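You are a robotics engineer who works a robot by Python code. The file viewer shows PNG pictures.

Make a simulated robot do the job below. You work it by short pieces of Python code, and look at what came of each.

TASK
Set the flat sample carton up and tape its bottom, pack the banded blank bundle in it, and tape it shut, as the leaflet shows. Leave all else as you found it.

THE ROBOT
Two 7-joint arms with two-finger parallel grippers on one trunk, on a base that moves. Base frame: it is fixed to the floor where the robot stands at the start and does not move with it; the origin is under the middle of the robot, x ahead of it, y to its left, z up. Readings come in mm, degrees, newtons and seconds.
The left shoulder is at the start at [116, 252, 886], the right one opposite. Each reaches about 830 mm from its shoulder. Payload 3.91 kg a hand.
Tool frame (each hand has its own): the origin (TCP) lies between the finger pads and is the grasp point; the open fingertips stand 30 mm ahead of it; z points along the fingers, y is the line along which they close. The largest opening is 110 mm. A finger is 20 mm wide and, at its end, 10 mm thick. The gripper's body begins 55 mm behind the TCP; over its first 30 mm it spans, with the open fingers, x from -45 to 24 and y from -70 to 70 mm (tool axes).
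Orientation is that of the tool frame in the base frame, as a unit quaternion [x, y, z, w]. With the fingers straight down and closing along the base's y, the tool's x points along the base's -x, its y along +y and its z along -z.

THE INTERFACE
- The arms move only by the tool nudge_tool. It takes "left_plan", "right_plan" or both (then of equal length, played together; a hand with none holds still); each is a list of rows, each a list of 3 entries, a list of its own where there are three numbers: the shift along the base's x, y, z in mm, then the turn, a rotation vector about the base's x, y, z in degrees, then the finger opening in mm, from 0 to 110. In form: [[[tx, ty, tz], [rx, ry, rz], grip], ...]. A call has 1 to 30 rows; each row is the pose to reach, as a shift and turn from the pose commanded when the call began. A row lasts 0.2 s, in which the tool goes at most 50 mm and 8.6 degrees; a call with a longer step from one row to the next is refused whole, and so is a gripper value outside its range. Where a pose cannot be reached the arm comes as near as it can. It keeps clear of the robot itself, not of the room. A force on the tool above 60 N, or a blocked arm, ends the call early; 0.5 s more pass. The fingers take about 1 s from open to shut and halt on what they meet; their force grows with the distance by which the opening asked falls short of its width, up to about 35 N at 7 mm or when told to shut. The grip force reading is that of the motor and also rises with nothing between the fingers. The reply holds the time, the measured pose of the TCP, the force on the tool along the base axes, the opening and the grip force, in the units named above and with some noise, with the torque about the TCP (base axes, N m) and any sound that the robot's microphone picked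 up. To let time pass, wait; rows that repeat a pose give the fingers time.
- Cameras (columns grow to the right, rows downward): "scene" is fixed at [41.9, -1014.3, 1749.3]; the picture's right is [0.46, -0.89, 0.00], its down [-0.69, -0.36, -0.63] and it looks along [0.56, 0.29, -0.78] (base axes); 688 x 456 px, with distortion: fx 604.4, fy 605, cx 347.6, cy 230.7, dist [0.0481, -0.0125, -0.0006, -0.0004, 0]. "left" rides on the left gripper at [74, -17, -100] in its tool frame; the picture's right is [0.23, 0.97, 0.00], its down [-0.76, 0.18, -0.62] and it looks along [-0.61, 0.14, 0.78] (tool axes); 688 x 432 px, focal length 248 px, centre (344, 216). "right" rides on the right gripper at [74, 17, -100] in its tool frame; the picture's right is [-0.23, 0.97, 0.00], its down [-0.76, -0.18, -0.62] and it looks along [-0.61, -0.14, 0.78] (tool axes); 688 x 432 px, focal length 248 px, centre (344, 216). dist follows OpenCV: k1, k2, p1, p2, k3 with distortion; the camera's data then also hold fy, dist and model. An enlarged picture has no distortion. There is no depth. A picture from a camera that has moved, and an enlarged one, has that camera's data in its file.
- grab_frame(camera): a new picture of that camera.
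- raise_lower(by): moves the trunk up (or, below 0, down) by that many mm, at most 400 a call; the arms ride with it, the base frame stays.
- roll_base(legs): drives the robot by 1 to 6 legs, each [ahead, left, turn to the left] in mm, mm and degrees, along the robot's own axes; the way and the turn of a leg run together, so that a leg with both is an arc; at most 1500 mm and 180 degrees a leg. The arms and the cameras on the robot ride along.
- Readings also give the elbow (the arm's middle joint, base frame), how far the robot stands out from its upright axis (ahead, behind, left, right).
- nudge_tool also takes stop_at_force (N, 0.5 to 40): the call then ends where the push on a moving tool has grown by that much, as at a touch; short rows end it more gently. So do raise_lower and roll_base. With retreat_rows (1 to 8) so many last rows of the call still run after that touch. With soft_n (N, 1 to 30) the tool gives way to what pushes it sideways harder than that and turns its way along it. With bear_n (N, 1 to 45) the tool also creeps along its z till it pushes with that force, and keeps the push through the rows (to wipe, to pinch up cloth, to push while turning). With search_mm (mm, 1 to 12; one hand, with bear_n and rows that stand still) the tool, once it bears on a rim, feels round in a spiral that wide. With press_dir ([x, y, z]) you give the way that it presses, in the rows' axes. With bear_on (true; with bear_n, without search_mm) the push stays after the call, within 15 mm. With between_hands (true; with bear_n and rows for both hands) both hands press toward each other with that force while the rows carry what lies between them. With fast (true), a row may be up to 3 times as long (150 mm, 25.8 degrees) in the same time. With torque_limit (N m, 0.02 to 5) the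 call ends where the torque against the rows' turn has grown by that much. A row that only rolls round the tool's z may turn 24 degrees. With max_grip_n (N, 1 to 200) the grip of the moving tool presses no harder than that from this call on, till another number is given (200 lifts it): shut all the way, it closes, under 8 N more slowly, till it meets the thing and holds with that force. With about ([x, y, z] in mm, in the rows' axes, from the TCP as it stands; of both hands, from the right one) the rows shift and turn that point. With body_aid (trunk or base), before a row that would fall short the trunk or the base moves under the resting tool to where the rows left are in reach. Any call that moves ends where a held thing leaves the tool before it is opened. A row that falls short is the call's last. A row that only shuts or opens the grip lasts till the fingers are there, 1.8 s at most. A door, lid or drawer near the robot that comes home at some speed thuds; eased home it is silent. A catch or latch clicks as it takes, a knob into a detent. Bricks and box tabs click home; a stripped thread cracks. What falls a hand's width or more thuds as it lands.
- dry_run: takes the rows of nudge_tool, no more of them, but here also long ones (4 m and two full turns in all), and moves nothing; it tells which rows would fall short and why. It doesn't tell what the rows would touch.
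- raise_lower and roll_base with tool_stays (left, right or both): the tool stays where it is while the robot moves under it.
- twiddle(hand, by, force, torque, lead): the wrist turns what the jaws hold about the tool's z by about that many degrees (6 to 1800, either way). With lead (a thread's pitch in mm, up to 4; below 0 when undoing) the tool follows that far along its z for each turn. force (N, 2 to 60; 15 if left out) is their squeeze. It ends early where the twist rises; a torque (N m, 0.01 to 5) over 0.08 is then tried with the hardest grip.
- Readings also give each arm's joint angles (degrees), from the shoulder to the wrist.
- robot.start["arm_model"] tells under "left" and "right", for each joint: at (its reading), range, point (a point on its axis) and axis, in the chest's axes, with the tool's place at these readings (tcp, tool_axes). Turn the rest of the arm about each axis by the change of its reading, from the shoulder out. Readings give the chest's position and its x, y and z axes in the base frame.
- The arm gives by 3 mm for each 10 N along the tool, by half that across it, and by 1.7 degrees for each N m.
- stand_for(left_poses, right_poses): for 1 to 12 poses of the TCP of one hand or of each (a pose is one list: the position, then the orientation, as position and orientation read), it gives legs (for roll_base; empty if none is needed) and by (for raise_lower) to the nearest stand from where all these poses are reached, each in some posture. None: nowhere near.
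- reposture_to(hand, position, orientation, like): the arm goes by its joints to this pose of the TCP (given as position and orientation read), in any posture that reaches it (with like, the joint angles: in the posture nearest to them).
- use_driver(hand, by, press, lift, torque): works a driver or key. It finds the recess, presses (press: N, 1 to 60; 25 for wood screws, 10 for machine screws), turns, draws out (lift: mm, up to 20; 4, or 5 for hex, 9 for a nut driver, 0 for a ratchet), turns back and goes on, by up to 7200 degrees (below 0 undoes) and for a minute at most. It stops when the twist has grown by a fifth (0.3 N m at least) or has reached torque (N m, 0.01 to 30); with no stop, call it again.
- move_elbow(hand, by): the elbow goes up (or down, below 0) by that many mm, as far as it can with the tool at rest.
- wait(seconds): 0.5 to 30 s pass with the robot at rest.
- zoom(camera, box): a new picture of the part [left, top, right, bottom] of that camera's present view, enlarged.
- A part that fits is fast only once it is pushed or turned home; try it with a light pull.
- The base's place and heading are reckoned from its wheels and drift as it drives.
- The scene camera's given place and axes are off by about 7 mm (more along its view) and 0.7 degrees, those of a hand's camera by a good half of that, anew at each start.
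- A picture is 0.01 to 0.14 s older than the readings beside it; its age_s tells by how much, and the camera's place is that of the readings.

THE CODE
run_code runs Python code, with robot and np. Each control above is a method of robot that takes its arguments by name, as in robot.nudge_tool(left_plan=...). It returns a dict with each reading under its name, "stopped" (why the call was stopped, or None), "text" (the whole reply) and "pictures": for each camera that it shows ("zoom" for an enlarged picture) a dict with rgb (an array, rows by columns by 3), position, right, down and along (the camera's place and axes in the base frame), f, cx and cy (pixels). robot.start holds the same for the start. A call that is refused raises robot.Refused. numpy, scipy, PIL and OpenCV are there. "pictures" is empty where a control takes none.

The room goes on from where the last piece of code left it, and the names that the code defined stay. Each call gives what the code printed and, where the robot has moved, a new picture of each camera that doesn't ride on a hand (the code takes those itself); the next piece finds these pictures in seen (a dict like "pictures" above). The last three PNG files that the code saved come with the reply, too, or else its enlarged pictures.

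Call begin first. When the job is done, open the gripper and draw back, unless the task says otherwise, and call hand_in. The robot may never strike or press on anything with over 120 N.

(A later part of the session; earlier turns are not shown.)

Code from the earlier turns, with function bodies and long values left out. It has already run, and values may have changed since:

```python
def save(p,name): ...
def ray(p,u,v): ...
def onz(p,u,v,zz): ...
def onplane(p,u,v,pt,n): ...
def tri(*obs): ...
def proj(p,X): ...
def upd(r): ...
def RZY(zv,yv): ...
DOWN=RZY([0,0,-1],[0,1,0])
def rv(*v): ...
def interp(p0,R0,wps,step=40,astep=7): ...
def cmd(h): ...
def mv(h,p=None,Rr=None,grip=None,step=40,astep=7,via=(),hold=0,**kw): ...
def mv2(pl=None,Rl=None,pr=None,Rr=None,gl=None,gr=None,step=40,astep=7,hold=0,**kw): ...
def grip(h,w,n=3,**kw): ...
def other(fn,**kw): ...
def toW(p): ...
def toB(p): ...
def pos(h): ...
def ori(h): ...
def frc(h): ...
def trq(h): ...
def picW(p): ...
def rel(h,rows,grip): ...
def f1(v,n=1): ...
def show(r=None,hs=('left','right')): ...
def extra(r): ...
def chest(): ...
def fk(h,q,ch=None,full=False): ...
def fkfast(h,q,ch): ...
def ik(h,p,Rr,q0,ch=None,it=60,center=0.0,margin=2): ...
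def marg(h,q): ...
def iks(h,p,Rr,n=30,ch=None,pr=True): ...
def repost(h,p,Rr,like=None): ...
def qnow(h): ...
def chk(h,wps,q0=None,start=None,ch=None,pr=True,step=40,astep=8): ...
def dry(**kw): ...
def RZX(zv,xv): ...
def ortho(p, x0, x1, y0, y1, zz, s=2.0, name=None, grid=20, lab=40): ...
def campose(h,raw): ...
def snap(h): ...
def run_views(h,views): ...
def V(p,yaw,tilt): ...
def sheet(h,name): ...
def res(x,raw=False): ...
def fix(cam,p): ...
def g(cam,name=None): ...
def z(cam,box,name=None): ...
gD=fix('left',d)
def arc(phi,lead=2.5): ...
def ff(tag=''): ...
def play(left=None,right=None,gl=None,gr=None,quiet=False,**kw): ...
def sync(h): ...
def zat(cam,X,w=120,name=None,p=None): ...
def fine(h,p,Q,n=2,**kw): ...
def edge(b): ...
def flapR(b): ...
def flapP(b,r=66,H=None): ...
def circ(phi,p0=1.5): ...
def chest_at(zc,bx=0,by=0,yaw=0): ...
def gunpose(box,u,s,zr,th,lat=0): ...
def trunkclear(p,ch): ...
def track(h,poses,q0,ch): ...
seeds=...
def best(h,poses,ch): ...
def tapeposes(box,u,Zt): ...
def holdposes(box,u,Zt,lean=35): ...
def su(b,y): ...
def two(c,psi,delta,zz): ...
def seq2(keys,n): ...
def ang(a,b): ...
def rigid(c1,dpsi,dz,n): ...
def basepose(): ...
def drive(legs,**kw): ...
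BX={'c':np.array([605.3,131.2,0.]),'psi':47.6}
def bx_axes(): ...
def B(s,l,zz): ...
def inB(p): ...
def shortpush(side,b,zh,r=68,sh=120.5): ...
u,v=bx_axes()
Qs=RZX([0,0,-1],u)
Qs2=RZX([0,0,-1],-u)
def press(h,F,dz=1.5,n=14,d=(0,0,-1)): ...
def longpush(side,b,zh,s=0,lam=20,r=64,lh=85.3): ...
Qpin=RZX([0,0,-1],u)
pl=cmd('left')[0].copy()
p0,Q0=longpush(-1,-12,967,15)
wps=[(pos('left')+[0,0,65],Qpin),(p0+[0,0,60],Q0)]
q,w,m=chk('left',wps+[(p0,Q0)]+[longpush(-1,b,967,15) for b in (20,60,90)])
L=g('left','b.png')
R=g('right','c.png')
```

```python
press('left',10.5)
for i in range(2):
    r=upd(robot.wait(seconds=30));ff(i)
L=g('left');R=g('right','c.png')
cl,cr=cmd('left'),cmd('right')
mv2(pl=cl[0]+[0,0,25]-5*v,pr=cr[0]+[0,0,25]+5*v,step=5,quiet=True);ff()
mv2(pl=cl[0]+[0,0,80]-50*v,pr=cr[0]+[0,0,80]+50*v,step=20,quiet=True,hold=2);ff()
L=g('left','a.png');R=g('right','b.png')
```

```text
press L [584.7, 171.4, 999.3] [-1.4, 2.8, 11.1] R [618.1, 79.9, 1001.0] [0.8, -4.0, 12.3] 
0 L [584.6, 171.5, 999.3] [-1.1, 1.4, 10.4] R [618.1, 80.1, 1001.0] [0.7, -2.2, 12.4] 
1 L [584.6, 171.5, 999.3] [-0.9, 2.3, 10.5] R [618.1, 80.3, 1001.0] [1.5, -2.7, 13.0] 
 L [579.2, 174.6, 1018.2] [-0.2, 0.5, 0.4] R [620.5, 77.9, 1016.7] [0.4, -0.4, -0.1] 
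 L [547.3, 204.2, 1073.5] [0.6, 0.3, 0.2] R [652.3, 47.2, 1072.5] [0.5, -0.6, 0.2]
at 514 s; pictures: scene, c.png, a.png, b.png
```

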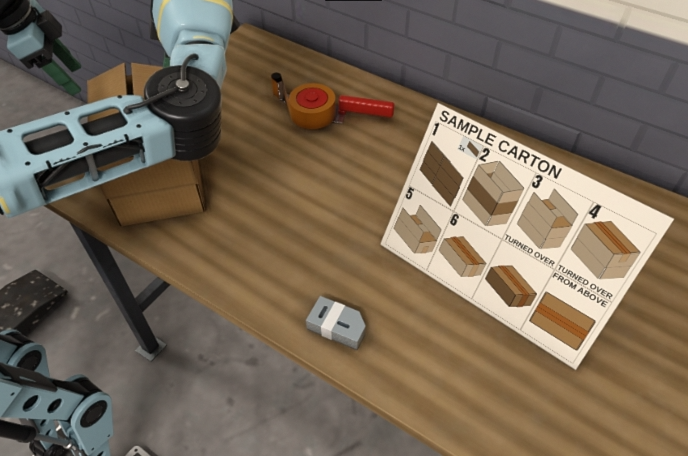

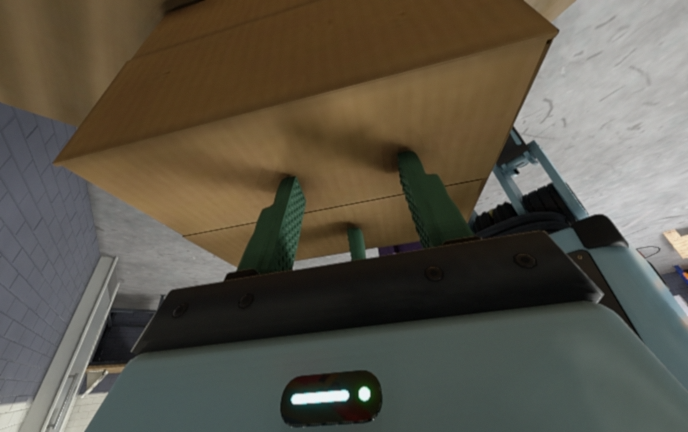

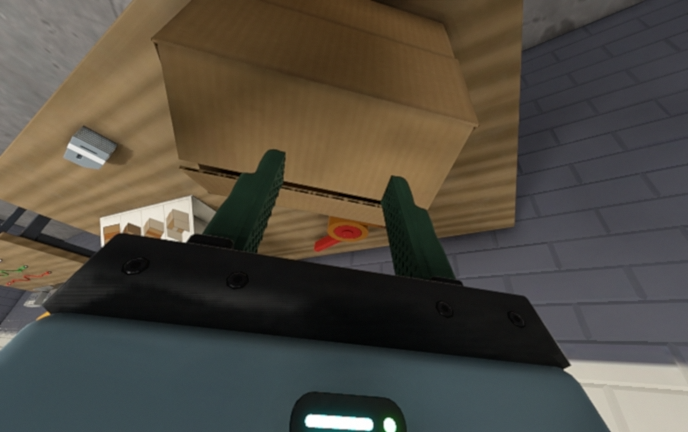

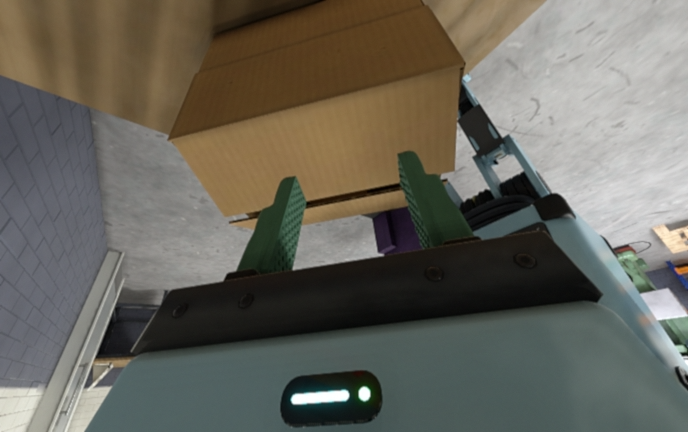

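```python
im=ortho(gD,880,1090,-230,130,820,2.5,'a.png')
gn=np.array([0.34,-0.94,0]);gn/=np.linalg.norm(gn)
Qg=RZX([0,0,-1],gn);pg=np.array([1010,-100,806.])
for zc in (1050,1150):
  for yw,bx,by in ((-40,200,-350),(-40,230,-350),(-55,200,-300),(-70,200,-280)):
    ch=chest_at(zc,bx,by,yw);print(zc,yw,bx,by,'shoulder',f1(ch[0]+ch[1]@[20,252,0],0));iks('left',pg,Qg,n=10,ch=ch)
ch=chest_at(1200,85,211)
for s_ in seeds:
    q=np.array(s_,float);out=[]
    for i,(p,Q) in enumerate(tapeposes(BX['c'],u,968)):
        q,e,ea,pts=ik('left',p,Q,q,ch,it=60 if i==0 else 20,center=0.2 if i==0 else 0.05);out.append((f1(q,0),round(e),f1(pts[3],0)))
    print(s_);[print('    ',o) for o in out[::2]+out[-1:]]
```

```text
1050 -40 200 -350 shoulder [424.0, -209.0, 1039.0]
    [-24.0, 113.0, 20.0, 54.0, -55.0, 69.0, -58.0] elb [719.0, -61.0, 1092.0] m 34
    [122.0, 25.0, 99.0, 54.0, 85.0, 83.0, -109.0] elb [753.0, -267.0, 1032.0] m 32
    [111.0, 76.0, -82.0, 54.0, 90.0, -85.0, 128.0] elb [709.0, -36.0, 1021.0] m 30
    [111.0, 76.0, -82.0, 54.0, -90.0, 85.0, -52.0] elb [709.0, -36.0, 1021.0] m 30
    [-21.0, 124.0, -6.0, 54.0, -28.0, 60.0, -68.0] elb [729.0, -103.0, 1125.0] m 23
    [-35.0, 145.0, -45.0, 54.0, -145.0, -62.0, 84.0] elb [749.0, -209.0, 1118.0] m 2
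1050 -40 230 -350 shoulder [454.0, -209.0, 1039.0]
    [-7.0, 114.0, -0.0, 67.0, -52.0, 62.0, -54.0] elb [734.0, -47.0, 1124.0] m 33
    [104.0, 83.0, -75.0, 67.0, -91.0, 85.0, -46.0] elb [718.0, -4.0, 1023.0] m 30
    [119.0, 19.0, 94.0, 67.0, -88.0, -86.0, 64.0] elb [775.0, -299.0, 1017.0] m 29
1050 -55 200 -300 shoulder [453.0, -222.0, 1039.0]
    [53.0, 102.0, -50.0, 65.0, 114.0, -70.0, 128.0] elb [724.0, -33.0, 1091.0] m 44
    [65.0, 101.0, -57.0, 65.0, -71.0, 73.0, -50.0] elb [722.0, -27.0, 1078.0] m 42
    [126.0, 37.0, 101.0, 65.0, 82.0, 79.0, -116.0] elb [778.0, -297.0, 1049.0] m 36
    [118.0, 36.0, 95.0, 65.0, -87.0, -87.0, 64.0] elb [777.0, -301.0, 1016.0] m 28
    [-33.0, 138.0, -64.0, 65.0, 53.0, 63.0, -109.0] elb [775.0, -258.0, 1120.0] m 9
1050 -70 200 -280 shoulder [464.0, -270.0, 1039.0]
    [121.0, 56.0, 98.0, 65.0, -92.0, -84.0, 59.0] elb [795.0, -319.0, 1030.0] m 31
    [45.0, 116.0, -87.0, 65.0, -19.0, 53.0, -77.0] elb [749.0, -140.0, 1156.0] m 31
    [-29.0, 121.0, -80.0, 65.0, -120.0, -67.0, 64.0] elb [792.0, -290.0, 1104.0] m 26
    [-38.0, 60.0, 80.0, 65.0, -102.0, 93.0, -54.0] elb [706.0, -45.0, 988.0] m 22
1150 -40 200 -350 shoulder [407.0, -195.0, 1141.0]
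    [102.0, 30.0, 101.0, 36.0, 95.0, 77.0, -98.0] elb [732.0, -215.0, 1065.0] m 34
    [77.0, 60.0, -40.0, 36.0, 68.0, -83.0, 119.0] elb [706.0, -81.0, 1043.0] m 32
    [-57.0, 128.0, 5.0, 36.0, -11.0, 58.0, -75.0] elb [735.0, -131.0, 1134.0] m 9
    [-63.0, 142.0, -39.0, 36.0, -135.0, -63.0, 87.0] elb [741.0, -189.0, 1118.0] m 3
    [-64.0, 120.0, 40.0, 36.0, 134.0, -63.0, 115.0] elb [726.0, -97.0, 1118.0] m 2
1150 -40 230 -350 shoulder [437.0, -195.0, 1141.0]
    [89.0, 73.0, -80.0, 54.0, -87.0, 72.0, -51.0] elb [724.0, -31.0, 1088.0] m 43
    [105.0, 23.0, 105.0, 54.0, 93.0, 75.0, -108.0] elb [758.0, -260.0, 1075.0] m 40
    [73.0, 71.0, -53.0, 54.0, -98.0, 78.0, -51.0] elb [717.0, -30.0, 1063.0] m 37
    [-46.0, 118.0, 16.0, 54.0, -40.0, 53.0, -61.0] elb [750.0, -79.0, 1162.0] m 20
    [-50.0, 114.0, 30.0, 54.0, 128.0, -57.0, 123.0] elb [744.0, -63.0, 1149.0] m 16
    [-54.0, 145.0, -38.0, 54.0, -139.0, -53.0, 82.0] elb [771.0, -204.0, 1161.0] m 2
1150 -55 200 -300 shoulder [440.0, -204.0, 1141.0]
    [-28.0, 106.0, -9.0, 54.0, -33.0, 51.0, -65.0] elb [755.0, -94.0, 1169.0] m 38
    [18.0, 77.0, 3.0, 54.0, 83.0, -78.0, 129.0] elb [717.0, -32.0, 1065.0] m 37
    [100.0, 37.0, 105.0, 54.0, 98.0, 78.0, -109.0] elb [759.0, -267.0, 1063.0] m 37
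    [-30.0, 96.0, 14.0, 54.0, 121.0, -59.0, 124.0] elb [740.0, -57.0, 1140.0] m 36
    [-53.0, 131.0, -45.0, 54.0, -133.0, -55.0, 79.0] elb [774.0, -218.0, 1156.0] m 13
1150 -70 200 -280 shoulder [457.0, -249.0, 1141.0]
    [52.0, 102.0, -94.0, 57.0, -30.0, 49.0, -71.0] elb [762.0, -117.0, 1178.0] m 45
    [86.0, 104.0, -112.0, 57.0, 130.0, -54.0, 118.0] elb [748.0, -86.0, 1159.0] m 34
    [88.0, 53.0, 112.0, 57.0, -75.0, -82.0, 65.0] elb [774.0, -293.0, 1046.0] m 33
    [-22.0, 60.0, 59.0, 57.0, 71.0, -85.0, 124.0] elb [707.0, -55.0, 1035.0] m 30
    [113.0, 108.0, -121.0, 57.0, 112.0, -62.0, 123.0] elb [735.0, -63.0, 1131.0] m 26
[110, 35, -80, 100, -100, 70, 0]
     ([152.0, -21.0, -122.0, 113.0, -162.0, 74.0, 142.0], 11, [380.0, 320.0, 1366.0])
     ([168.0, -19.0, -134.0, 116.0, -162.0, 66.0, 170.0], 13, [328.0, 333.0, 1430.0])
     ([151.0, 17.0, -134.0, 102.0, -162.0, 30.0, 170.0], 28, [403.0, 542.0, 1372.0])
     ([88.0, 34.0, -80.0, 69.0, -141.0, -14.0, 102.0], 0, [400.0, 622.0, 1069.0])
     ([78.0, 33.0, -58.0, 91.0, -148.0, 11.0, 63.0], 0, [380.0, 621.0, 1032.0])
[110, 35, -80, 100, 80, -70, 0]
     ([104.0, -2.0, -99.0, 113.0, -13.0, -74.0, -85.0], 0, [460.0, 423.0, 1135.0])
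     ([106.0, 15.0, -88.0, 118.0, -5.0, -60.0, -84.0], 0, [460.0, 519.0, 1149.0])
     ([95.0, 36.0, -75.0, 101.0, 2.0, -21.0, -63.0], 0, [406.0, 636.0, 1106.0])
     ([82.0, 32.0, -68.0, 69.0, 8.0, 11.0, -55.0], 0, [391.0, 616.0, 1045.0])
     ([86.0, 36.0, -70.0, 92.0, -5.0, -9.0, -73.0], 0, [391.0, 635.0, 1067.0])
[70, 25, -40, 100, -100, 70, 0]
     ([29.0, -21.0, -42.0, 112.0, -162.0, 38.0, -25.0], 20, [187.0, 325.0, 892.0])
     ([45.0, -21.0, -29.0, 116.0, -162.0, 56.0, -6.0], 10, [269.0, 330.0, 917.0])
     ([58.0, -4.0, -10.0, 101.0, -139.0, 52.0, 19.0], 0, [343.0, 432.0, 934.0])
     ([60.0, 4.0, -4.0, 69.0, -102.0, 42.0, 3.0], 0, [357.0, 483.0, 945.0])
     ([57.0, 7.0, -17.0, 91.0, -124.0, 38.0, 3.0], 0, [342.0, 498.0, 933.0])
[70, 25, -40, 100, 80, -70, 0]
     ([30.0, -21.0, -47.0, 115.0, -3.0, -42.0, 170.0], 14, [188.0, 323.0, 894.0])
     ([42.0, -21.0, -31.0, 117.0, 15.0, -53.0, 170.0], 13, [256.0, 329.0, 912.0])
     ([57.0, -21.0, 8.0, 97.0, 46.0, -62.0, 170.0], 11, [330.0, 348.0, 948.0])
     ([67.0, -20.0, 36.0, 69.0, 49.0, -66.0, 169.0], 0, [371.0, 368.0, 978.0])
     ([56.0, -18.0, 11.0, 92.0, 46.0, -60.0, 160.0], 0, [329.0, 364.0, 940.0])
[60, 30, -40, 100, 0, 50, 0]
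     ([101.0, -1.0, -97.0, 113.0, -15.0, -73.0, -89.0], 0, [456.0, 426.0, 1115.0])
     ([103.0, 15.0, -85.0, 118.0, -5.0, -60.0, -87.0], 0, [457.0, 518.0, 1134.0])
     ([93.0, 36.0, -73.0, 101.0, 5.0, -21.0, -67.0], 0, [404.0, 635.0, 1099.0])
     ([83.0, 32.0, -70.0, 69.0, 13.0, 12.0, -59.0], 0, [392.0, 617.0, 1048.0])
     ([85.0, 36.0, -69.0, 92.0, -0.0, -9.0, -78.0], 0, [390.0, 634.0, 1063.0])
[60, 30, -40, 100, 0, -50, 0]
     ([90.0, -1.0, -89.0, 113.0, -18.0, -70.0, -100.0], 0, [439.0, 429.0, 1061.0])
     ([95.0, 13.0, -78.0, 118.0, -4.0, -59.0, -97.0], 0, [448.0, 512.0, 1091.0])
     ([88.0, 34.0, -66.0, 101.0, 14.0, -21.0, -80.0], 0, [400.0, 628.0, 1078.0])
     ([85.0, 33.0, -75.0, 69.0, 28.0, 12.0, -70.0], 0, [396.0, 620.0, 1059.0])
     ([82.0, 35.0, -65.0, 92.0, 13.0, -10.0, -94.0], 0, [386.0, 630.0, 1052.0])
at 514 s; pictures: a.png
```

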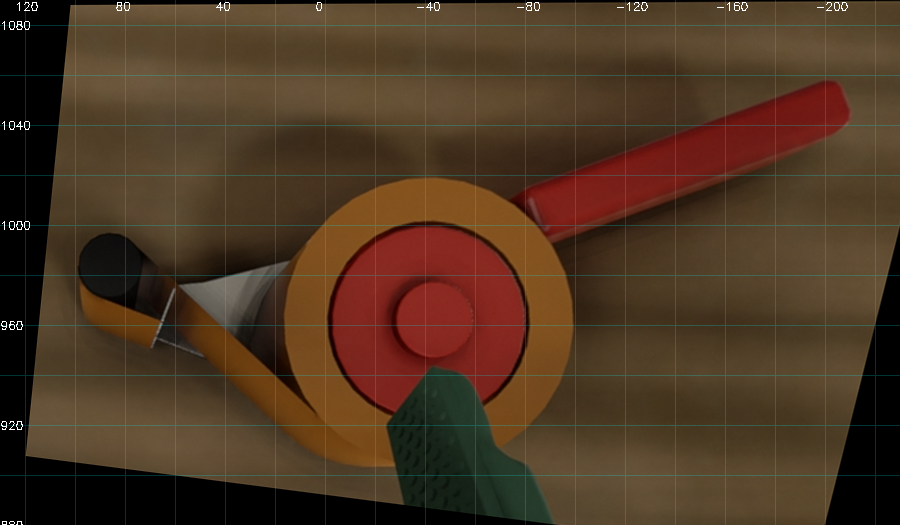

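```python
def RB(p,Q=None):
    b,a=basepose();Y=rv(0,0,a);return (b+Y.apply(np.array(p,float)),None if Q is None else Y*Q)
def goto(x,y,yw,**kw):
    b,a=basepose();d=rv(0,0,-a).apply(np.array([x,y,0])-b);legs=[]
    if np.linalg.norm(d)>3: legs.append([float(d[0]),float(d[1]),0])
    if abs(yw-a)>0.7: legs.append([0,0,float(yw-a)])
    return drive(legs,**kw)
cl,cr=cmd('left'),cmd('right')
mv2(pl=cl[0]+[0,0,80],pr=cr[0]+[0,0,80],quiet=True)
pl,Ql=RB([380,280,1170],DOWN);pr,Qr=RB([330,-300,1170],rv(0,0,90)*DOWN)
chk('left',[(pl,cmd('left')[1])]);chk('right',[(pr,Qr)])
mv2(pl=pl,Rl=RZX([0,0,-1],[-1,1,0]),pr=pr,Rr=Qr)
drive([[-40,0,0]]);goto(100,-350,-40)
```

```text
left [523.0, 475.0, 1170.0] q [104.0, 71.0, -71.0, 127.0, 98.0, -87.0, 15.0] err 0.0 0.0 elb [296.0, 753.0, 1256.0] worst 0.0 minmarg 16
   right [473.0, -105.0, 1170.0] q [118.0, 68.0, -84.0, 127.0, 107.0, -102.0, -28.0] err 0.0 0.0 elb [306.0, -354.0, 1286.0] worst 0.0 minmarg 12
t 517.3 stopped: None baseW [142.6, 195.3] 0.0 chestW [140.3, 194.7, 1245.6]
  left [523.3, 479.3, 1169.1] z [0.0, 0.0, -1.0] y [0.7, 0.71, 0.0] F [0.5, -0.9, -0.7] T [0.02, 0.0, -0.01] w 59.6 gf 0.1
    q [106.6, 59.5, -73.7, 117.9, 101.8, -106.6, 15.8] elb [352.0, 721.0, 1266.0]
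  right [472.3, -102.9, 1167.5] z [-0.0, -0.0, -1.0] y [-1.0, 0.0, 0.0] F [-0.1, 0.5, 0.1] T [0.0, -0.01, -0.01] w 59.8 gf 0.0
    q [108.1, 66.9, -73.5, 127.9, 105.7, -105.9, -26.4] elb [314.0, -352.0, 1267.0]
t 518.8 stopped: None baseW [99.4, 190.3] -0.2 chestW [100.5, 196.3, 1246.3]
  left [482.1, 478.4, 1168.8] z [0.0, 0.0, -1.0] y [0.7, 0.71, 0.0] F [0.2, 0.5, -0.5] T [-0.02, 0.04, -0.02] w 59.6 gf 0.0
    q [106.6, 59.4, -73.7, 117.9, 101.7, -106.6, 15.9] elb [312.0, 717.0, 1267.0]
  right [431.1, -102.8, 1167.3] z [-0.0, -0.0, -1.0] y [-1.0, 0.0, 0.0] F [0.7, -0.9, -0.6] T [0.01, 0.03, 0.02] w 59.8 gf 0.1
    q [108.1, 66.8, -73.5, 127.8, 105.8, -106.0, -26.6] elb [275.0, -351.0, 1267.0]
t 526.0 stopped: None baseW [106.1, -346.5] -40.6 chestW [104.9, -349.0, 1245.0]
  left [579.3, -382.6, 1169.4] z [0.0, 0.0, -1.0] y [1.0, 0.09, 0.0] F [0.5, -0.3, 0.1] T [0.01, 0.01, -0.02] w 59.6 gf 0.1
    q [106.6, 59.4, -73.7, 117.9, 101.7, -106.7, 15.9] elb [608.0, -90.0, 1265.0]
  right [163.8, -791.4, 1168.6] z [-0.0, -0.0, -1.0] y [-0.76, 0.65, -0.0] F [0.4, 0.2, -0.3] T [-0.03, -0.04, 0.02] w 59.8 gf 0.1
    q [108.1, 66.8, -73.5, 127.8, 105.8, -106.0, -26.6] elb [-115.0, -878.0, 1266.0]
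at 526 s; pictures: scene
```

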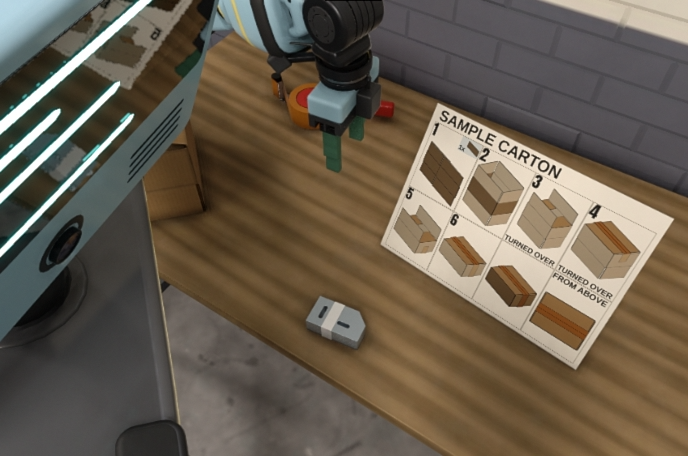

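```python
pA=np.array([640,-300,1150.])
q,e,ea,_=ik('left',pA,Qg,[105,65,-75,100,-80,100,-50]);print(q,e,ea)
repost('left',pA,Qg,q)
other('raise_lower',by=-70)
pr,Qr=RB([300,-420,1020],rv(0,0,135)*rv(0,-35,0)*DOWN)
q,w,m=chk('right',[(pr,Qr)])
if w<3:
    mv('right',pr,Qr,quiet=True);R=g('right','a.png')
```

```text
[107.   74.2 -77.7 115.7 -81.2 104.8  13.2] 0.015511347029020654 0.01733331259024417
t 532.1 stopped: None baseW [106.1, -346.6] -40.7 chestW [104.6, -349.0, 1245.2]
  left [640.0, -299.5, 1149.1] z [-0.0, -0.0, -1.0] y [-0.94, -0.34, 0.0] F [-0.1, -0.6, -0.7] T [-0.0, 0.01, -0.01] w 59.6 gf 0.1
    q [107.3, 74.5, -78.4, 115.7, -81.1, 104.3, 13.0] elb [580.0, -5.0, 1260.0]
t 533.5 stopped: None baseW [106.1, -346.5] -40.7 chestW [132.7, -374.0, 1169.1]
  left [640.1, -299.4, 1082.3] z [-0.0, -0.0, -1.0] y [-0.94, -0.34, 0.0] F [1.1, -0.6, -0.4] T [-0.02, 0.02, -0.01] w 59.6 gf 0.1
    q [89.1, 74.5, -40.0, 122.4, -81.3, 115.0, 17.4] elb [597.0, -25.0, 1138.0]
  right [163.4, -790.6, 1099.4] z [-0.0, -0.0, -1.0] y [-0.76, 0.65, -0.0] F [0.1, 0.3, 0.3] T [0.01, 0.02, -0.01] w 59.8 gf 0.1
    q [102.9, 65.7, -48.8, 134.0, 108.9, -115.4, -19.3] elb [-87.0, -903.0, 1149.0]
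   right [60.0, -861.0, 1020.0] q [85.0, 91.0, -59.0, 114.0, 125.0, -104.0, -107.0] err 0.0 0.0 elb [-215.0, -847.0, 1165.0] worst 0.0 minmarg 5
at 536 s; pictures: scene, a.png
```

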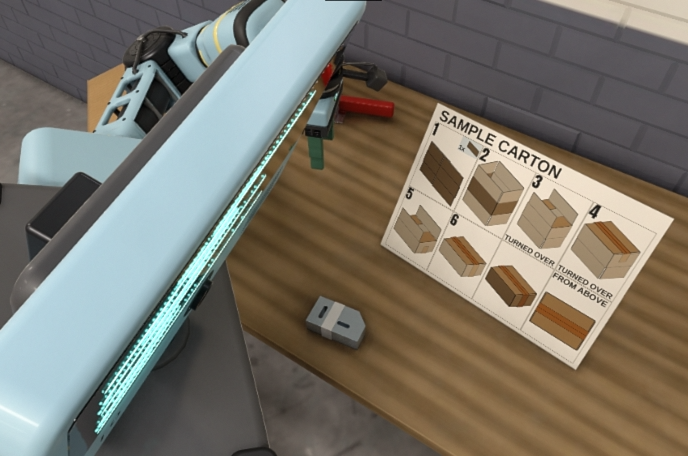

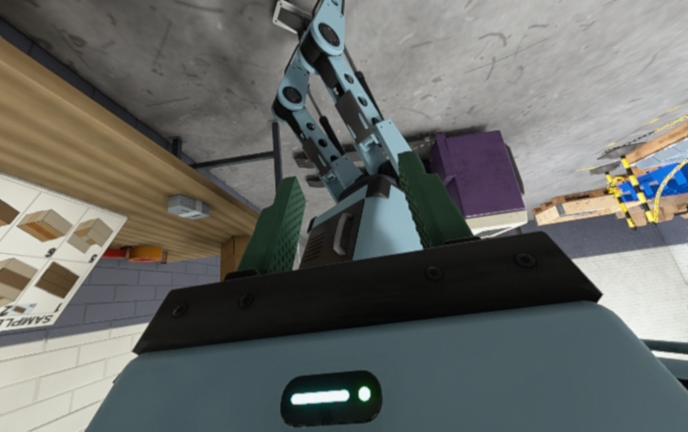

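```python
goto(220,-350,-40.7)
wps=[([900,-130,1000],Qg),([1000,-100,905],Qg)]
q,w,m=chk('left',wps+[(pg,Qg)]);dry(left=wps+[(pg,Qg)])
if w<3:
    mv('left',*wps[-1],via=wps[:-1],step=25,hold=2)
    L=g('left','a.png')
    ortho(L,900,1100,-230,60,822,2.5,'b.png')
```

```text
t 537.7 stopped: None baseW [218.3, -352.6] -40.6 chestW [249.7, -376.1, 1172.6]
  left [756.1, -301.7, 1080.6] z [-0.0, -0.0, -1.0] y [-0.94, -0.34, 0.0] F [0.3, 0.3, -0.2] T [-0.02, -0.02, -0.01] w 59.6 gf 0.0
    q [87.9, 74.5, -39.9, 122.5, -82.0, 114.5, 17.2] elb [713.0, -21.0, 1139.0]
  right [172.4, -862.5, 1017.6] z [-0.04, 0.57, -0.82] y [-1.0, -0.07, -0.0] F [-0.7, 0.6, 0.4] T [0.0, -0.01, 0.0] w 59.8 gf 0.0
    q [81.8, 91.7, -57.1, 113.6, 124.1, -103.0, -108.8] elb [-100.0, -845.0, 1172.0]
   left [900.0, -130.0, 1000.0] q [74.0, 95.0, -49.0, 95.0, -87.0, 91.0, -29.0] err 0.0 0.0 elb [650.0, 52.0, 1184.0] worst 0.0 minmarg 5
   left [1000.0, -100.0, 905.0] q [76.0, 76.0, -52.0, 60.0, -98.0, 87.0, -49.0] err 0.0 0.0 elb [704.0, -15.0, 1117.0] worst 0.0 minmarg 5
   left [1010.0, -100.0, 806.0] q [72.0, 67.0, -57.0, 45.0, -97.0, 76.0, -55.0] err 0.0 0.0 elb [716.0, -52.0, 1076.0] worst 0.0 minmarg 5
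every row is in reach
t 541.4 stopped: None baseW [218.5, -352.6] -40.6 chestW [249.6, -375.4, 1173.7]
  left [1000.5, -99.6, 905.7] z [-0.0, -0.0, -1.0] y [-0.94, -0.34, 0.0] F [-0.9, 0.2, 0.1] T [0.0, -0.01, 0.02] w 59.6 gf 0.0
    q [75.2, 75.8, -49.9, 59.4, -98.6, 87.5, -49.0] elb [704.0, -14.0, 1115.0]
at 541 s; pictures: scene, a.png, b.png
```

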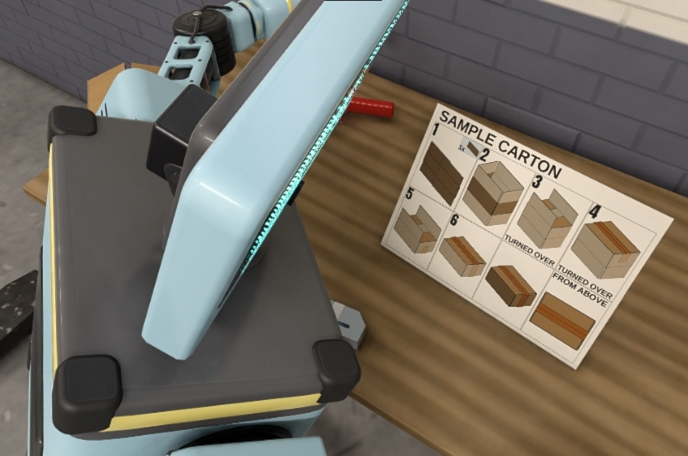

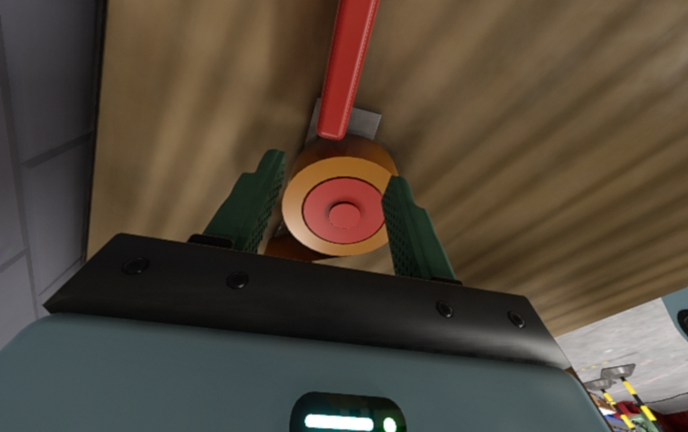

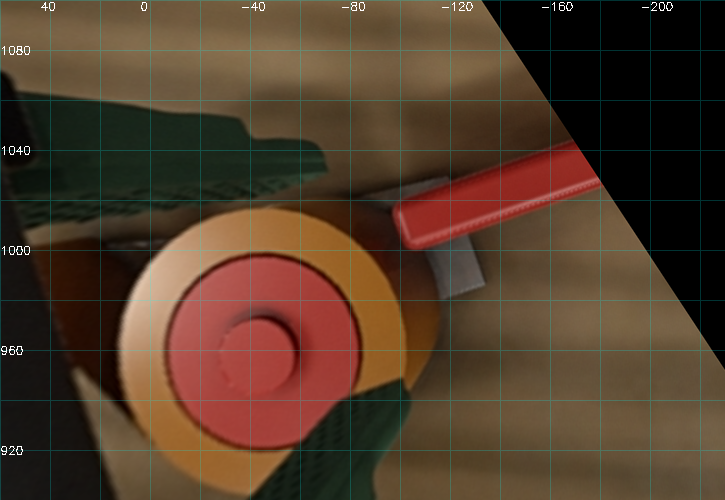

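```python
G1=L;G1z=z('left',[270,60,430,260])
mv('left',[1010,-170,915],Qg,hold=2,quiet=True);G2=g('left','a.png')
mv('left',[960,70,915],Qg,hold=2,quiet=True);G3=g('left','b.png');show(hs=('left',))
G3z=zat('left',[970,60,815],160,'c.png')
```

```text
t 544.4 stopped: None baseW [218.6, -352.7] -40.6 chestW [250.1, -375.7, 1173.8]
  left [958.8, 69.8, 914.9] z [-0.0, -0.0, -1.0] y [-0.94, -0.34, 0.0] F [0.1, -0.5, -0.2] T [0.01, 0.02, 0.0] w 59.6 gf 0.0
    q [63.8, 92.7, -57.6, 53.8, -77.6, 77.1, -69.2] elb [658.0, 46.0, 1168.0]
at 544 s; pictures: scene, a.png, b.png, c.png
```

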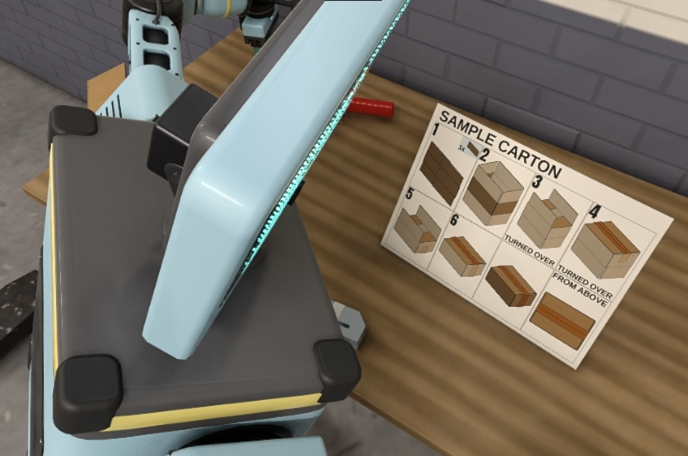

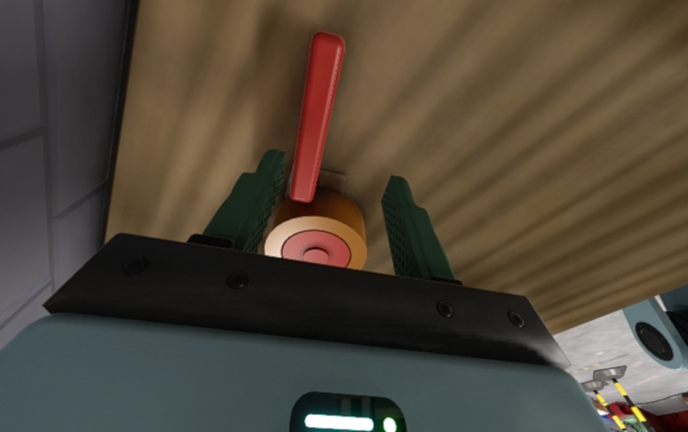

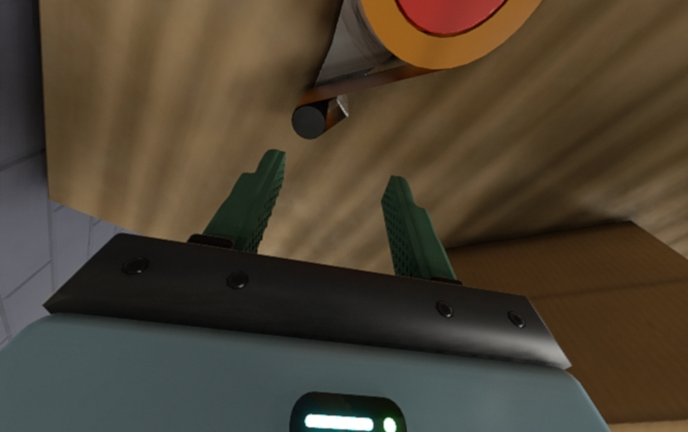

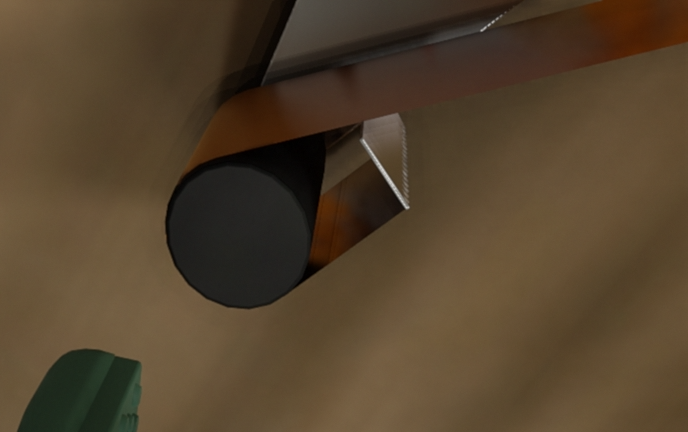

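```python
print('hub',tri((G1,344,215),(G2,315,255)))
print('hstart',tri((G1,330,136),(G2,299,201)))
print('plate corner',tri((G1,382,115),(G2,347,176)))
RC=onz(G3z,239,237,833.2);print('roller',RC,[np.linalg.norm(onz(G3z,*uv,833.2)-RC).round(1) for uv in ((166,230),(312,235),(243,165),(243,308))])
BT=onz(G3z,408,208,833.2);BB=onz(G3z,362,139,833.2);print('blade',BT,BB,onz(G3z,397,113,782))
ortho(G2,960,1100,-250,-60,820,4,'a.png',grid=10,lab=20);
ortho(G1,900,1060,-180,40,833,4,'b.png',grid=10,lab=20);
```

```text
hub (array([966. , -53.4, 836.4]), [1.1, 1.1])
hstart (array([1011.4, -104.8,  833.6]), [0.9, 0.9])
plate corner (array([ 976.2, -128.8,  789.7]), [0.1, 0.1])
roller [985.9  67.3 833.2] [np.float64(12.0), np.float64(12.1), np.float64(11.4), np.float64(12.1)]
blade [965.1  48.1 833.2] [977.   43.3 833.2] [967.7  46.3 782. ]
at 544 s; pictures: a.png, b.png
```

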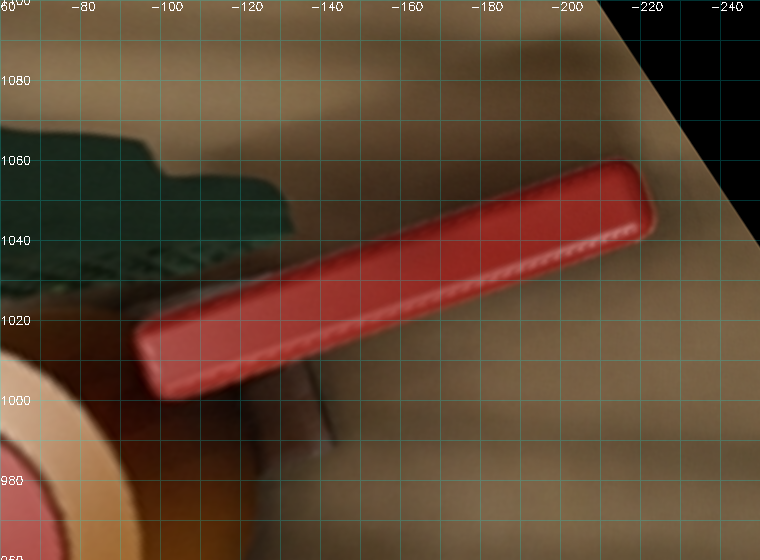

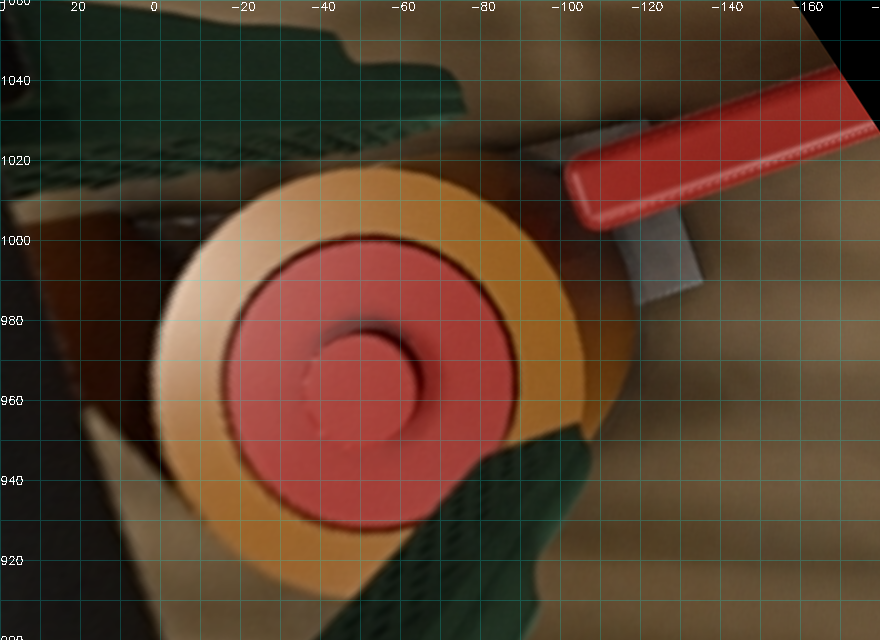

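```python
gn=np.array([0.321,-0.947,0]);Qg=RZX([0,0,-1],gn);pg=np.array([1014.5,-113.3,814.])
mv('left',pg+[0,0,80],Qg,grip=44,step=25,quiet=True);sync('left')
mv('left',pg+[0,0,40],Qg,step=15,quiet=True,hold=1);sync('left')
r=mv('left',pg,Qg,step=4,stop_at_force=6)
L=g('left','a.png')
grip('left',0,4)
PICK=(pos('left').copy(),ori('left'),basepose())
L=g('left','b.png');Gh0=L
mv('left',cmd('left')[0]+[0,0,25],step=3,hold=3)
L=g('left','c.png')
```

```text
t 551.3 stopped: None baseW [218.5, -352.6] -40.6 chestW [249.5, -375.6, 1173.9]
  left [1014.7, -112.0, 812.9] z [-0.0, -0.0, -1.0] y [-0.95, -0.31, 0.0] F [0.2, -0.5, 4.6] T [-0.04, 0.11, -0.03] w 43.5 gf 0.1
    q [72.4, 65.1, -51.5, 44.3, -101.0, 78.4, -56.4] elb [720.0, -60.0, 1072.0]
t 552.7 stopped: None baseW [218.5, -352.6] -40.6 chestW [249.4, -375.6, 1173.8]
  left [1014.4, -112.4, 813.1] z [0.0, -0.0, -1.0] y [-0.95, -0.32, 0.0] F [-0.0, 0.5, 4.5] T [-0.0, -0.07, 0.13] w 21.6 gf 35.2
    q [72.2, 65.3, -51.6, 44.9, -101.1, 78.3, -55.7] elb [719.0, -58.0, 1074.0]
t 555.2 stopped: None baseW [218.5, -352.6] -40.6 chestW [250.2, -375.9, 1172.6]
  left [1015.1, -112.4, 838.9] z [0.0, 0.0, -1.0] y [-0.95, -0.32, -0.0] F [0.1, -0.2, -4.6] T [-0.23, -0.16, -0.03] w 21.6 gf 35.0
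    q [73.6, 67.5, -51.3, 48.2, -101.3, 80.9, -54.5] elb [719.0, -53.0, 1083.0]
at 555 s; pictures: scene, a.png, b.png, c.png
```

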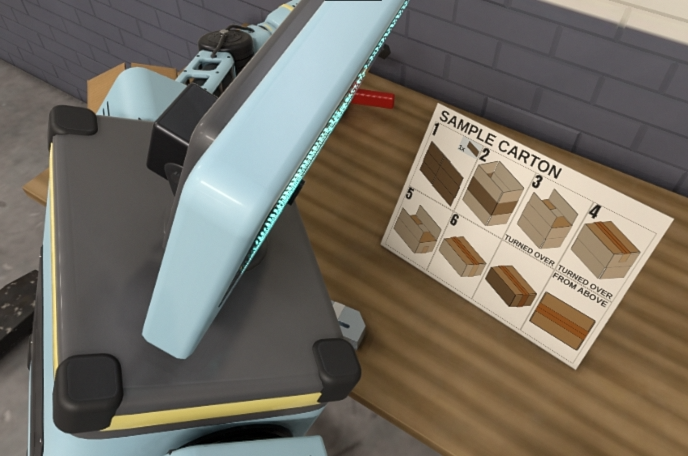

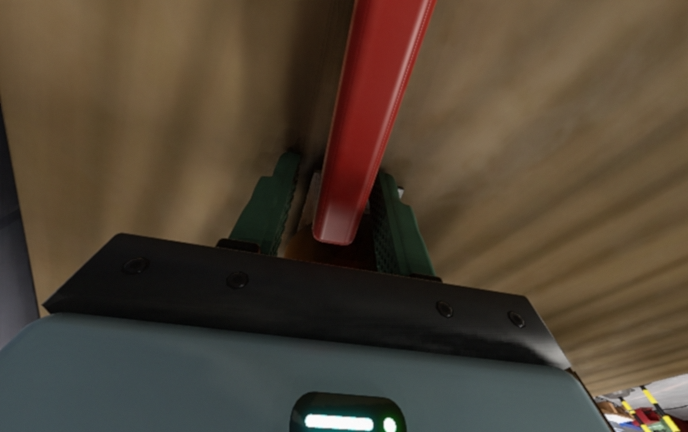

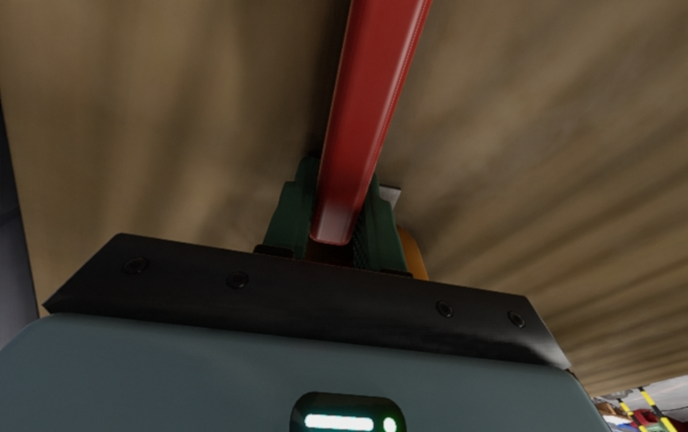

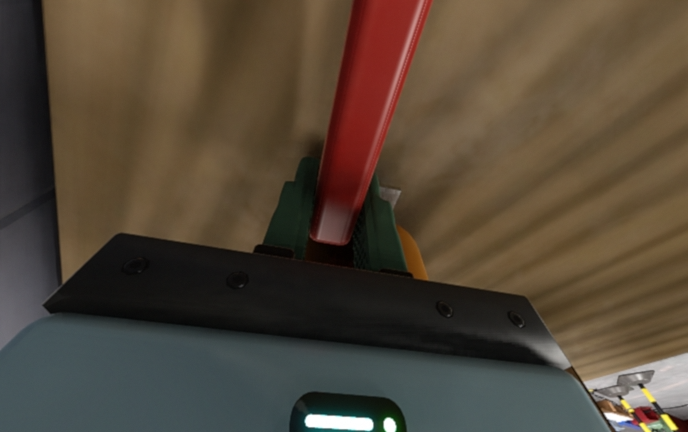

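```python
mv('left',[930,-170,1050],Qg,via=[([1010,-115,920],Qg)],step=20,quiet=True);ff()
pr,Qr=RB([330,-330,1120],rv(0,0,90)*DOWN);mv('right',pr,Qr,quiet=True)
goto(90,-350,-40.6)
other('raise_lower',by=50)
ch0=chest_at(1220,0,0,0)
ur=np.array([np.cos(np.radians(47.6)),np.sin(np.radians(47.6)),0])
GN,GT=180.2,-30.9
pS,QS=gunpose((520,-80),ur,-170,1060,90)
qS,e,ea,_=ik('left',pS,QS,[104,-2,-99,113,-13,-74,-85],ch0,center=0.1);print(pS,qS,e)
q0=qnow('left')
for f in np.linspace(0,1,9):
    q=q0+(qS-q0)*f;P_,M_,pts,_=fkfast('left',q,chest())
    print(f1(q,0),f1(P_,0),'roller',f1(P_+M_@[-180,0,0],0),'z',f1(M_[:,2],2),'elb',f1(pts[3],0))
```

```text
L [929.2, -170.5, 1048.1] [-0.5, -1.0, -4.9] R [173.9, -863.5, 1017.9] [-0.5, -0.1, -0.5] 
t 562.4 stopped: None baseW [86.5, -345.2] -40.8 chestW [117.1, -368.7, 1176.3]
  left [796.7, -165.6, 1047.8] z [0.0, 0.0, -1.0] y [-0.95, -0.31, -0.0] F [0.5, 0.2, -4.4] T [-0.22, -0.2, 0.0] w 21.6 gf 34.8
    q [84.1, 82.0, -43.9, 86.4, -95.3, 106.5, -29.0] elb [562.0, 11.0, 1152.0]
  right [122.4, -808.5, 1118.9] z [0.0, -0.01, -1.0] y [-0.76, 0.65, -0.01] F [0.3, -0.3, -0.4] T [0.01, 0.01, -0.02] w 59.8 gf 0.1
    q [104.6, 72.0, -49.2, 132.3, 110.3, -115.2, -26.3] elb [-142.0, -891.0, 1170.0]
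t 563.7 stopped: None baseW [86.2, -345.2] -40.8 chestW [99.1, -354.7, 1228.6]
  left [797.8, -166.4, 1096.0] z [0.0, 0.0, -1.0] y [-0.95, -0.31, -0.0] F [0.5, 0.8, -3.3] T [-0.23, -0.16, -0.02] w 21.6 gf 35.1
    q [72.8, 75.7, -36.3, 81.8, -101.5, 109.7, -30.8] elb [558.0, 1.0, 1190.0]
  right [123.3, -806.6, 1167.5] z [0.0, -0.0, -1.0] y [-0.76, 0.65, -0.01] F [1.0, -0.5, 0.1] T [0.01, 0.03, 0.0] w 59.8 gf 0.0
    q [95.8, 69.4, -50.3, 128.5, 106.7, -115.5, -28.5] elb [-146.0, -879.0, 1220.0]
[ 384.5 -228.4 1240.2] [113.9  -7.1 -86.1 112.5   3.5 -77.3 -92.9] 0.010863615025771527
[73.0, 76.0, -36.0, 82.0, -102.0, 110.0, -31.0] [798.0, -168.0, 1097.0] roller [742.0, 4.0, 1097.0] z [0.0, 0.0, -1.0] elb [559.0, 2.0, 1189.0]
[78.0, 65.0, -43.0, 86.0, -88.0, 86.0, -39.0] [782.0, -358.0, 1101.0] roller [797.0, -200.0, 1016.0] z [0.02, -0.47, -0.88] elb [583.0, -51.0, 1169.0]
[83.0, 55.0, -49.0, 89.0, -75.0, 63.0, -46.0] [711.0, -522.0, 1159.0] roller [768.0, -432.0, 1014.0] z [-0.13, -0.82, -0.56] elb [600.0, -111.0, 1160.0]
[88.0, 45.0, -55.0, 93.0, -62.0, 40.0, -54.0] [614.0, -633.0, 1245.0] roller [672.0, -624.0, 1075.0] z [-0.3, -0.94, -0.15] elb [607.0, -174.0, 1162.0]
[93.0, 34.0, -61.0, 97.0, -49.0, 16.0, -62.0] [517.0, -697.0, 1325.0] roller [551.0, -747.0, 1156.0] z [-0.36, -0.91, 0.2] elb [603.0, -237.0, 1174.0]
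[98.0, 24.0, -67.0, 101.0, -36.0, -7.0, -70.0] [432.0, -735.0, 1377.0] roller [437.0, -813.0, 1215.0] z [-0.3, -0.86, 0.41] elb [588.0, -298.0, 1193.0]
[104.0, 14.0, -74.0, 105.0, -23.0, -31.0, -77.0] [354.0, -761.0, 1387.0] roller [341.0, -839.0, 1225.0] z [-0.17, -0.88, 0.44] elb [561.0, -354.0, 1218.0]
[109.0, 3.0, -80.0, 109.0, -10.0, -54.0, -85.0] [280.0, -774.0, 1353.0] roller [269.0, -828.0, 1182.0] z [-0.03, -0.95, 0.31] elb [524.0, -402.0, 1245.0]
[114.0, -7.0, -86.0, 112.0, 4.0, -77.0, -93.0] [219.0, -759.0, 1289.0] roller [234.0, -773.0, 1110.0] z [0.12, -0.99, 0.08] elb [477.0, -441.0, 1270.0]
at 564 s; pictures: scene
```

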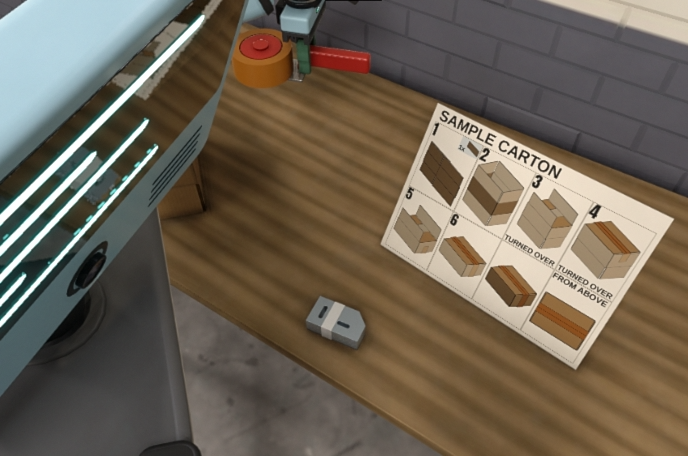

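```python
print(onz(R,437,137,0),onz(R,500,131,0))
goto(-170,-300,-40.8);goto(-170,-300,0)
pT,QT=RB([520,130,1200],RZX([.74,-.67,0],[0,0,1]))
qT,e,ea,_=ik('left',pT,QT,[95,30,-75,110,0,-40,-85],center=0.1);print(qT,e,ea)
q0=qnow('left')
for f in np.linspace(0,1,7):
    q=q0+(qT-q0)*f;P_,M_,pts,_=fkfast('left',q,chest())
    print(f1(q,0),f1(P_,0),'roller',f1(P_+M_@[-180,0,0],0),'z',f1(M_[:,2],2),'elb',f1(pts[3],0))
```

```text
[-640.4  830.4    0. ] [-1169.4   911.5     0. ]
t 565.9 stopped: None baseW [-161.0, -301.0] -40.5 chestW [-154.4, -308.4, 1226.9]
  left [543.5, -119.8, 1098.8] z [-0.0, 0.0, -1.0] y [-0.95, -0.31, -0.0] F [0.5, 0.4, -3.4] T [-0.21, -0.18, 0.03] w 21.6 gf 35.2
    q [73.1, 75.5, -36.3, 81.5, -101.6, 110.1, -30.8] elb [305.0, 47.0, 1190.0]
  right [-129.9, -763.2, 1168.7] z [0.01, -0.01, -1.0] y [-0.76, 0.65, -0.01] F [-0.7, 0.4, -0.9] T [0.0, 0.0, -0.01] w 59.8 gf 0.1
    q [95.9, 69.4, -50.3, 128.5, 106.7, -115.5, -28.5] elb [-397.0, -835.0, 1218.0]
t 568.6 stopped: None baseW [-175.0, -302.7] -0.2 chestW [-159.5, -300.2, 1228.2]
  left [250.3, 297.0, 1098.4] z [-0.0, 0.0, -1.0] y [-0.52, -0.86, 0.0] F [-0.1, -0.2, -4.1] T [-0.11, -0.22, 0.01] w 21.6 gf 35.2
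    q [73.2, 75.4, -36.3, 81.4, -101.7, 110.3, -30.9] elb [-39.0, 268.0, 1188.0]
  right [153.1, -629.7, 1168.9] z [0.01, -0.0, -1.0] y [-1.0, 0.0, -0.01] F [-0.5, 0.8, 0.1] T [0.04, 0.03, 0.0] w 59.8 gf 0.1
    q [95.9, 69.4, -50.3, 128.5, 106.7, -115.5, -28.5] elb [-3.0, -857.0, 1220.0]
[ 95.2  59.4 -82.  125.9  -0.1 -24.  -95.5] 0.0078091759322003445 0.0024403712488392237
[73.0, 75.0, -36.0, 81.0, -102.0, 110.0, -31.0] [250.0, 297.0, 1098.0] roller [96.0, 390.0, 1099.0] z [-0.0, 0.0, -1.0] elb [-40.0, 269.0, 1188.0]
[77.0, 73.0, -44.0, 89.0, -85.0, 88.0, -42.0] [322.0, 175.0, 1100.0] roller [230.0, 311.0, 1027.0] z [0.27, -0.31, -0.91] elb [-24.0, 263.0, 1184.0]
[81.0, 70.0, -52.0, 96.0, -68.0, 66.0, -52.0] [352.0, 47.0, 1133.0] roller [329.0, 168.0, 1002.0] z [0.39, -0.64, -0.66] elb [-8.0, 256.0, 1182.0]
[84.0, 67.0, -59.0, 104.0, -51.0, 43.0, -63.0] [354.0, -55.0, 1182.0] roller [376.0, 17.0, 1019.0] z [0.41, -0.85, -0.32] elb [8.0, 249.0, 1181.0]
[88.0, 65.0, -67.0, 111.0, -34.0, 21.0, -74.0] [349.0, -120.0, 1224.0] roller [387.0, -96.0, 1050.0] z [0.46, -0.89, -0.02] elb [24.0, 240.0, 1182.0]
[92.0, 62.0, -74.0, 119.0, -17.0, -2.0, -85.0] [349.0, -156.0, 1234.0] roller [378.0, -158.0, 1056.0] z [0.59, -0.8, 0.11] elb [39.0, 232.0, 1186.0]
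[95.0, 59.0, -82.0, 126.0, -0.0, -24.0, -95.0] [345.0, -175.0, 1200.0] roller [345.0, -175.0, 1020.0] z [0.74, -0.67, 0.0] elb [54.0, 223.0, 1191.0]
at 569 s; pictures: scene
```

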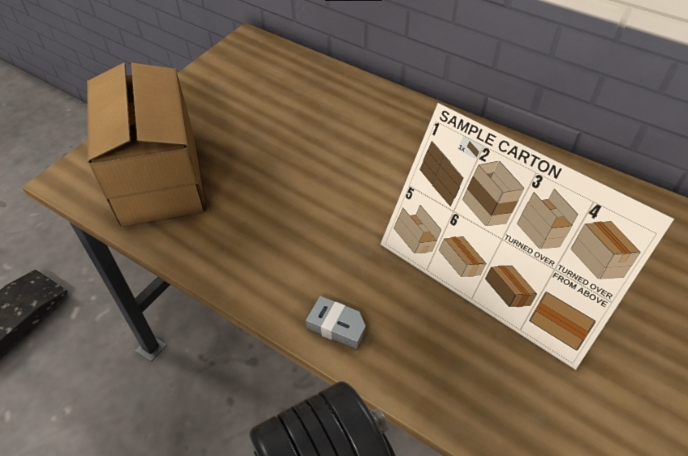

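```python
drive([[-70,0,0]])
pT,QT=RB([520,130,1200],RZX([.74,-.67,0],[0,0,1]))
repost('left',pT,QT,qT)
L=g('left','a.png')
```

```text
t 570.2 stopped: None baseW [-249.0, -297.8] -0.1 chestW [-228.8, -298.0, 1228.7]
  left [180.2, 298.0, 1098.5] z [-0.0, 0.0, -1.0] y [-0.52, -0.86, 0.0] F [0.2, 0.2, -4.2] T [-0.07, -0.23, 0.01] w 21.6 gf 34.9
    q [73.3, 75.3, -36.3, 81.3, -101.8, 110.3, -30.9] elb [-112.0, 269.0, 1190.0]
  right [84.6, -628.1, 1167.8] z [0.01, -0.0, -1.0] y [-1.0, 0.0, -0.01] F [-0.1, 0.2, -0.5] T [0.03, -0.01, -0.01] w 59.8 gf 0.1
    q [95.9, 69.5, -50.2, 128.5, 106.7, -115.5, -28.5] elb [-71.0, -854.0, 1216.0]
t 576.0 stopped: None baseW [-249.2, -297.7] -0.1 chestW [-231.3, -299.4, 1229.4]
  left [270.3, -169.2, 1199.6] z [0.74, -0.68, -0.0] y [-0.68, -0.74, 0.0] F [0.4, 0.1, -4.0] T [0.09, -0.05, -0.01] w 21.6 gf 35.3
    q [97.2, 60.5, -84.3, 126.3, -1.4, -23.3, -93.2] elb [-25.0, 227.0, 1197.0]
at 576 s; pictures: scene, a.png
```

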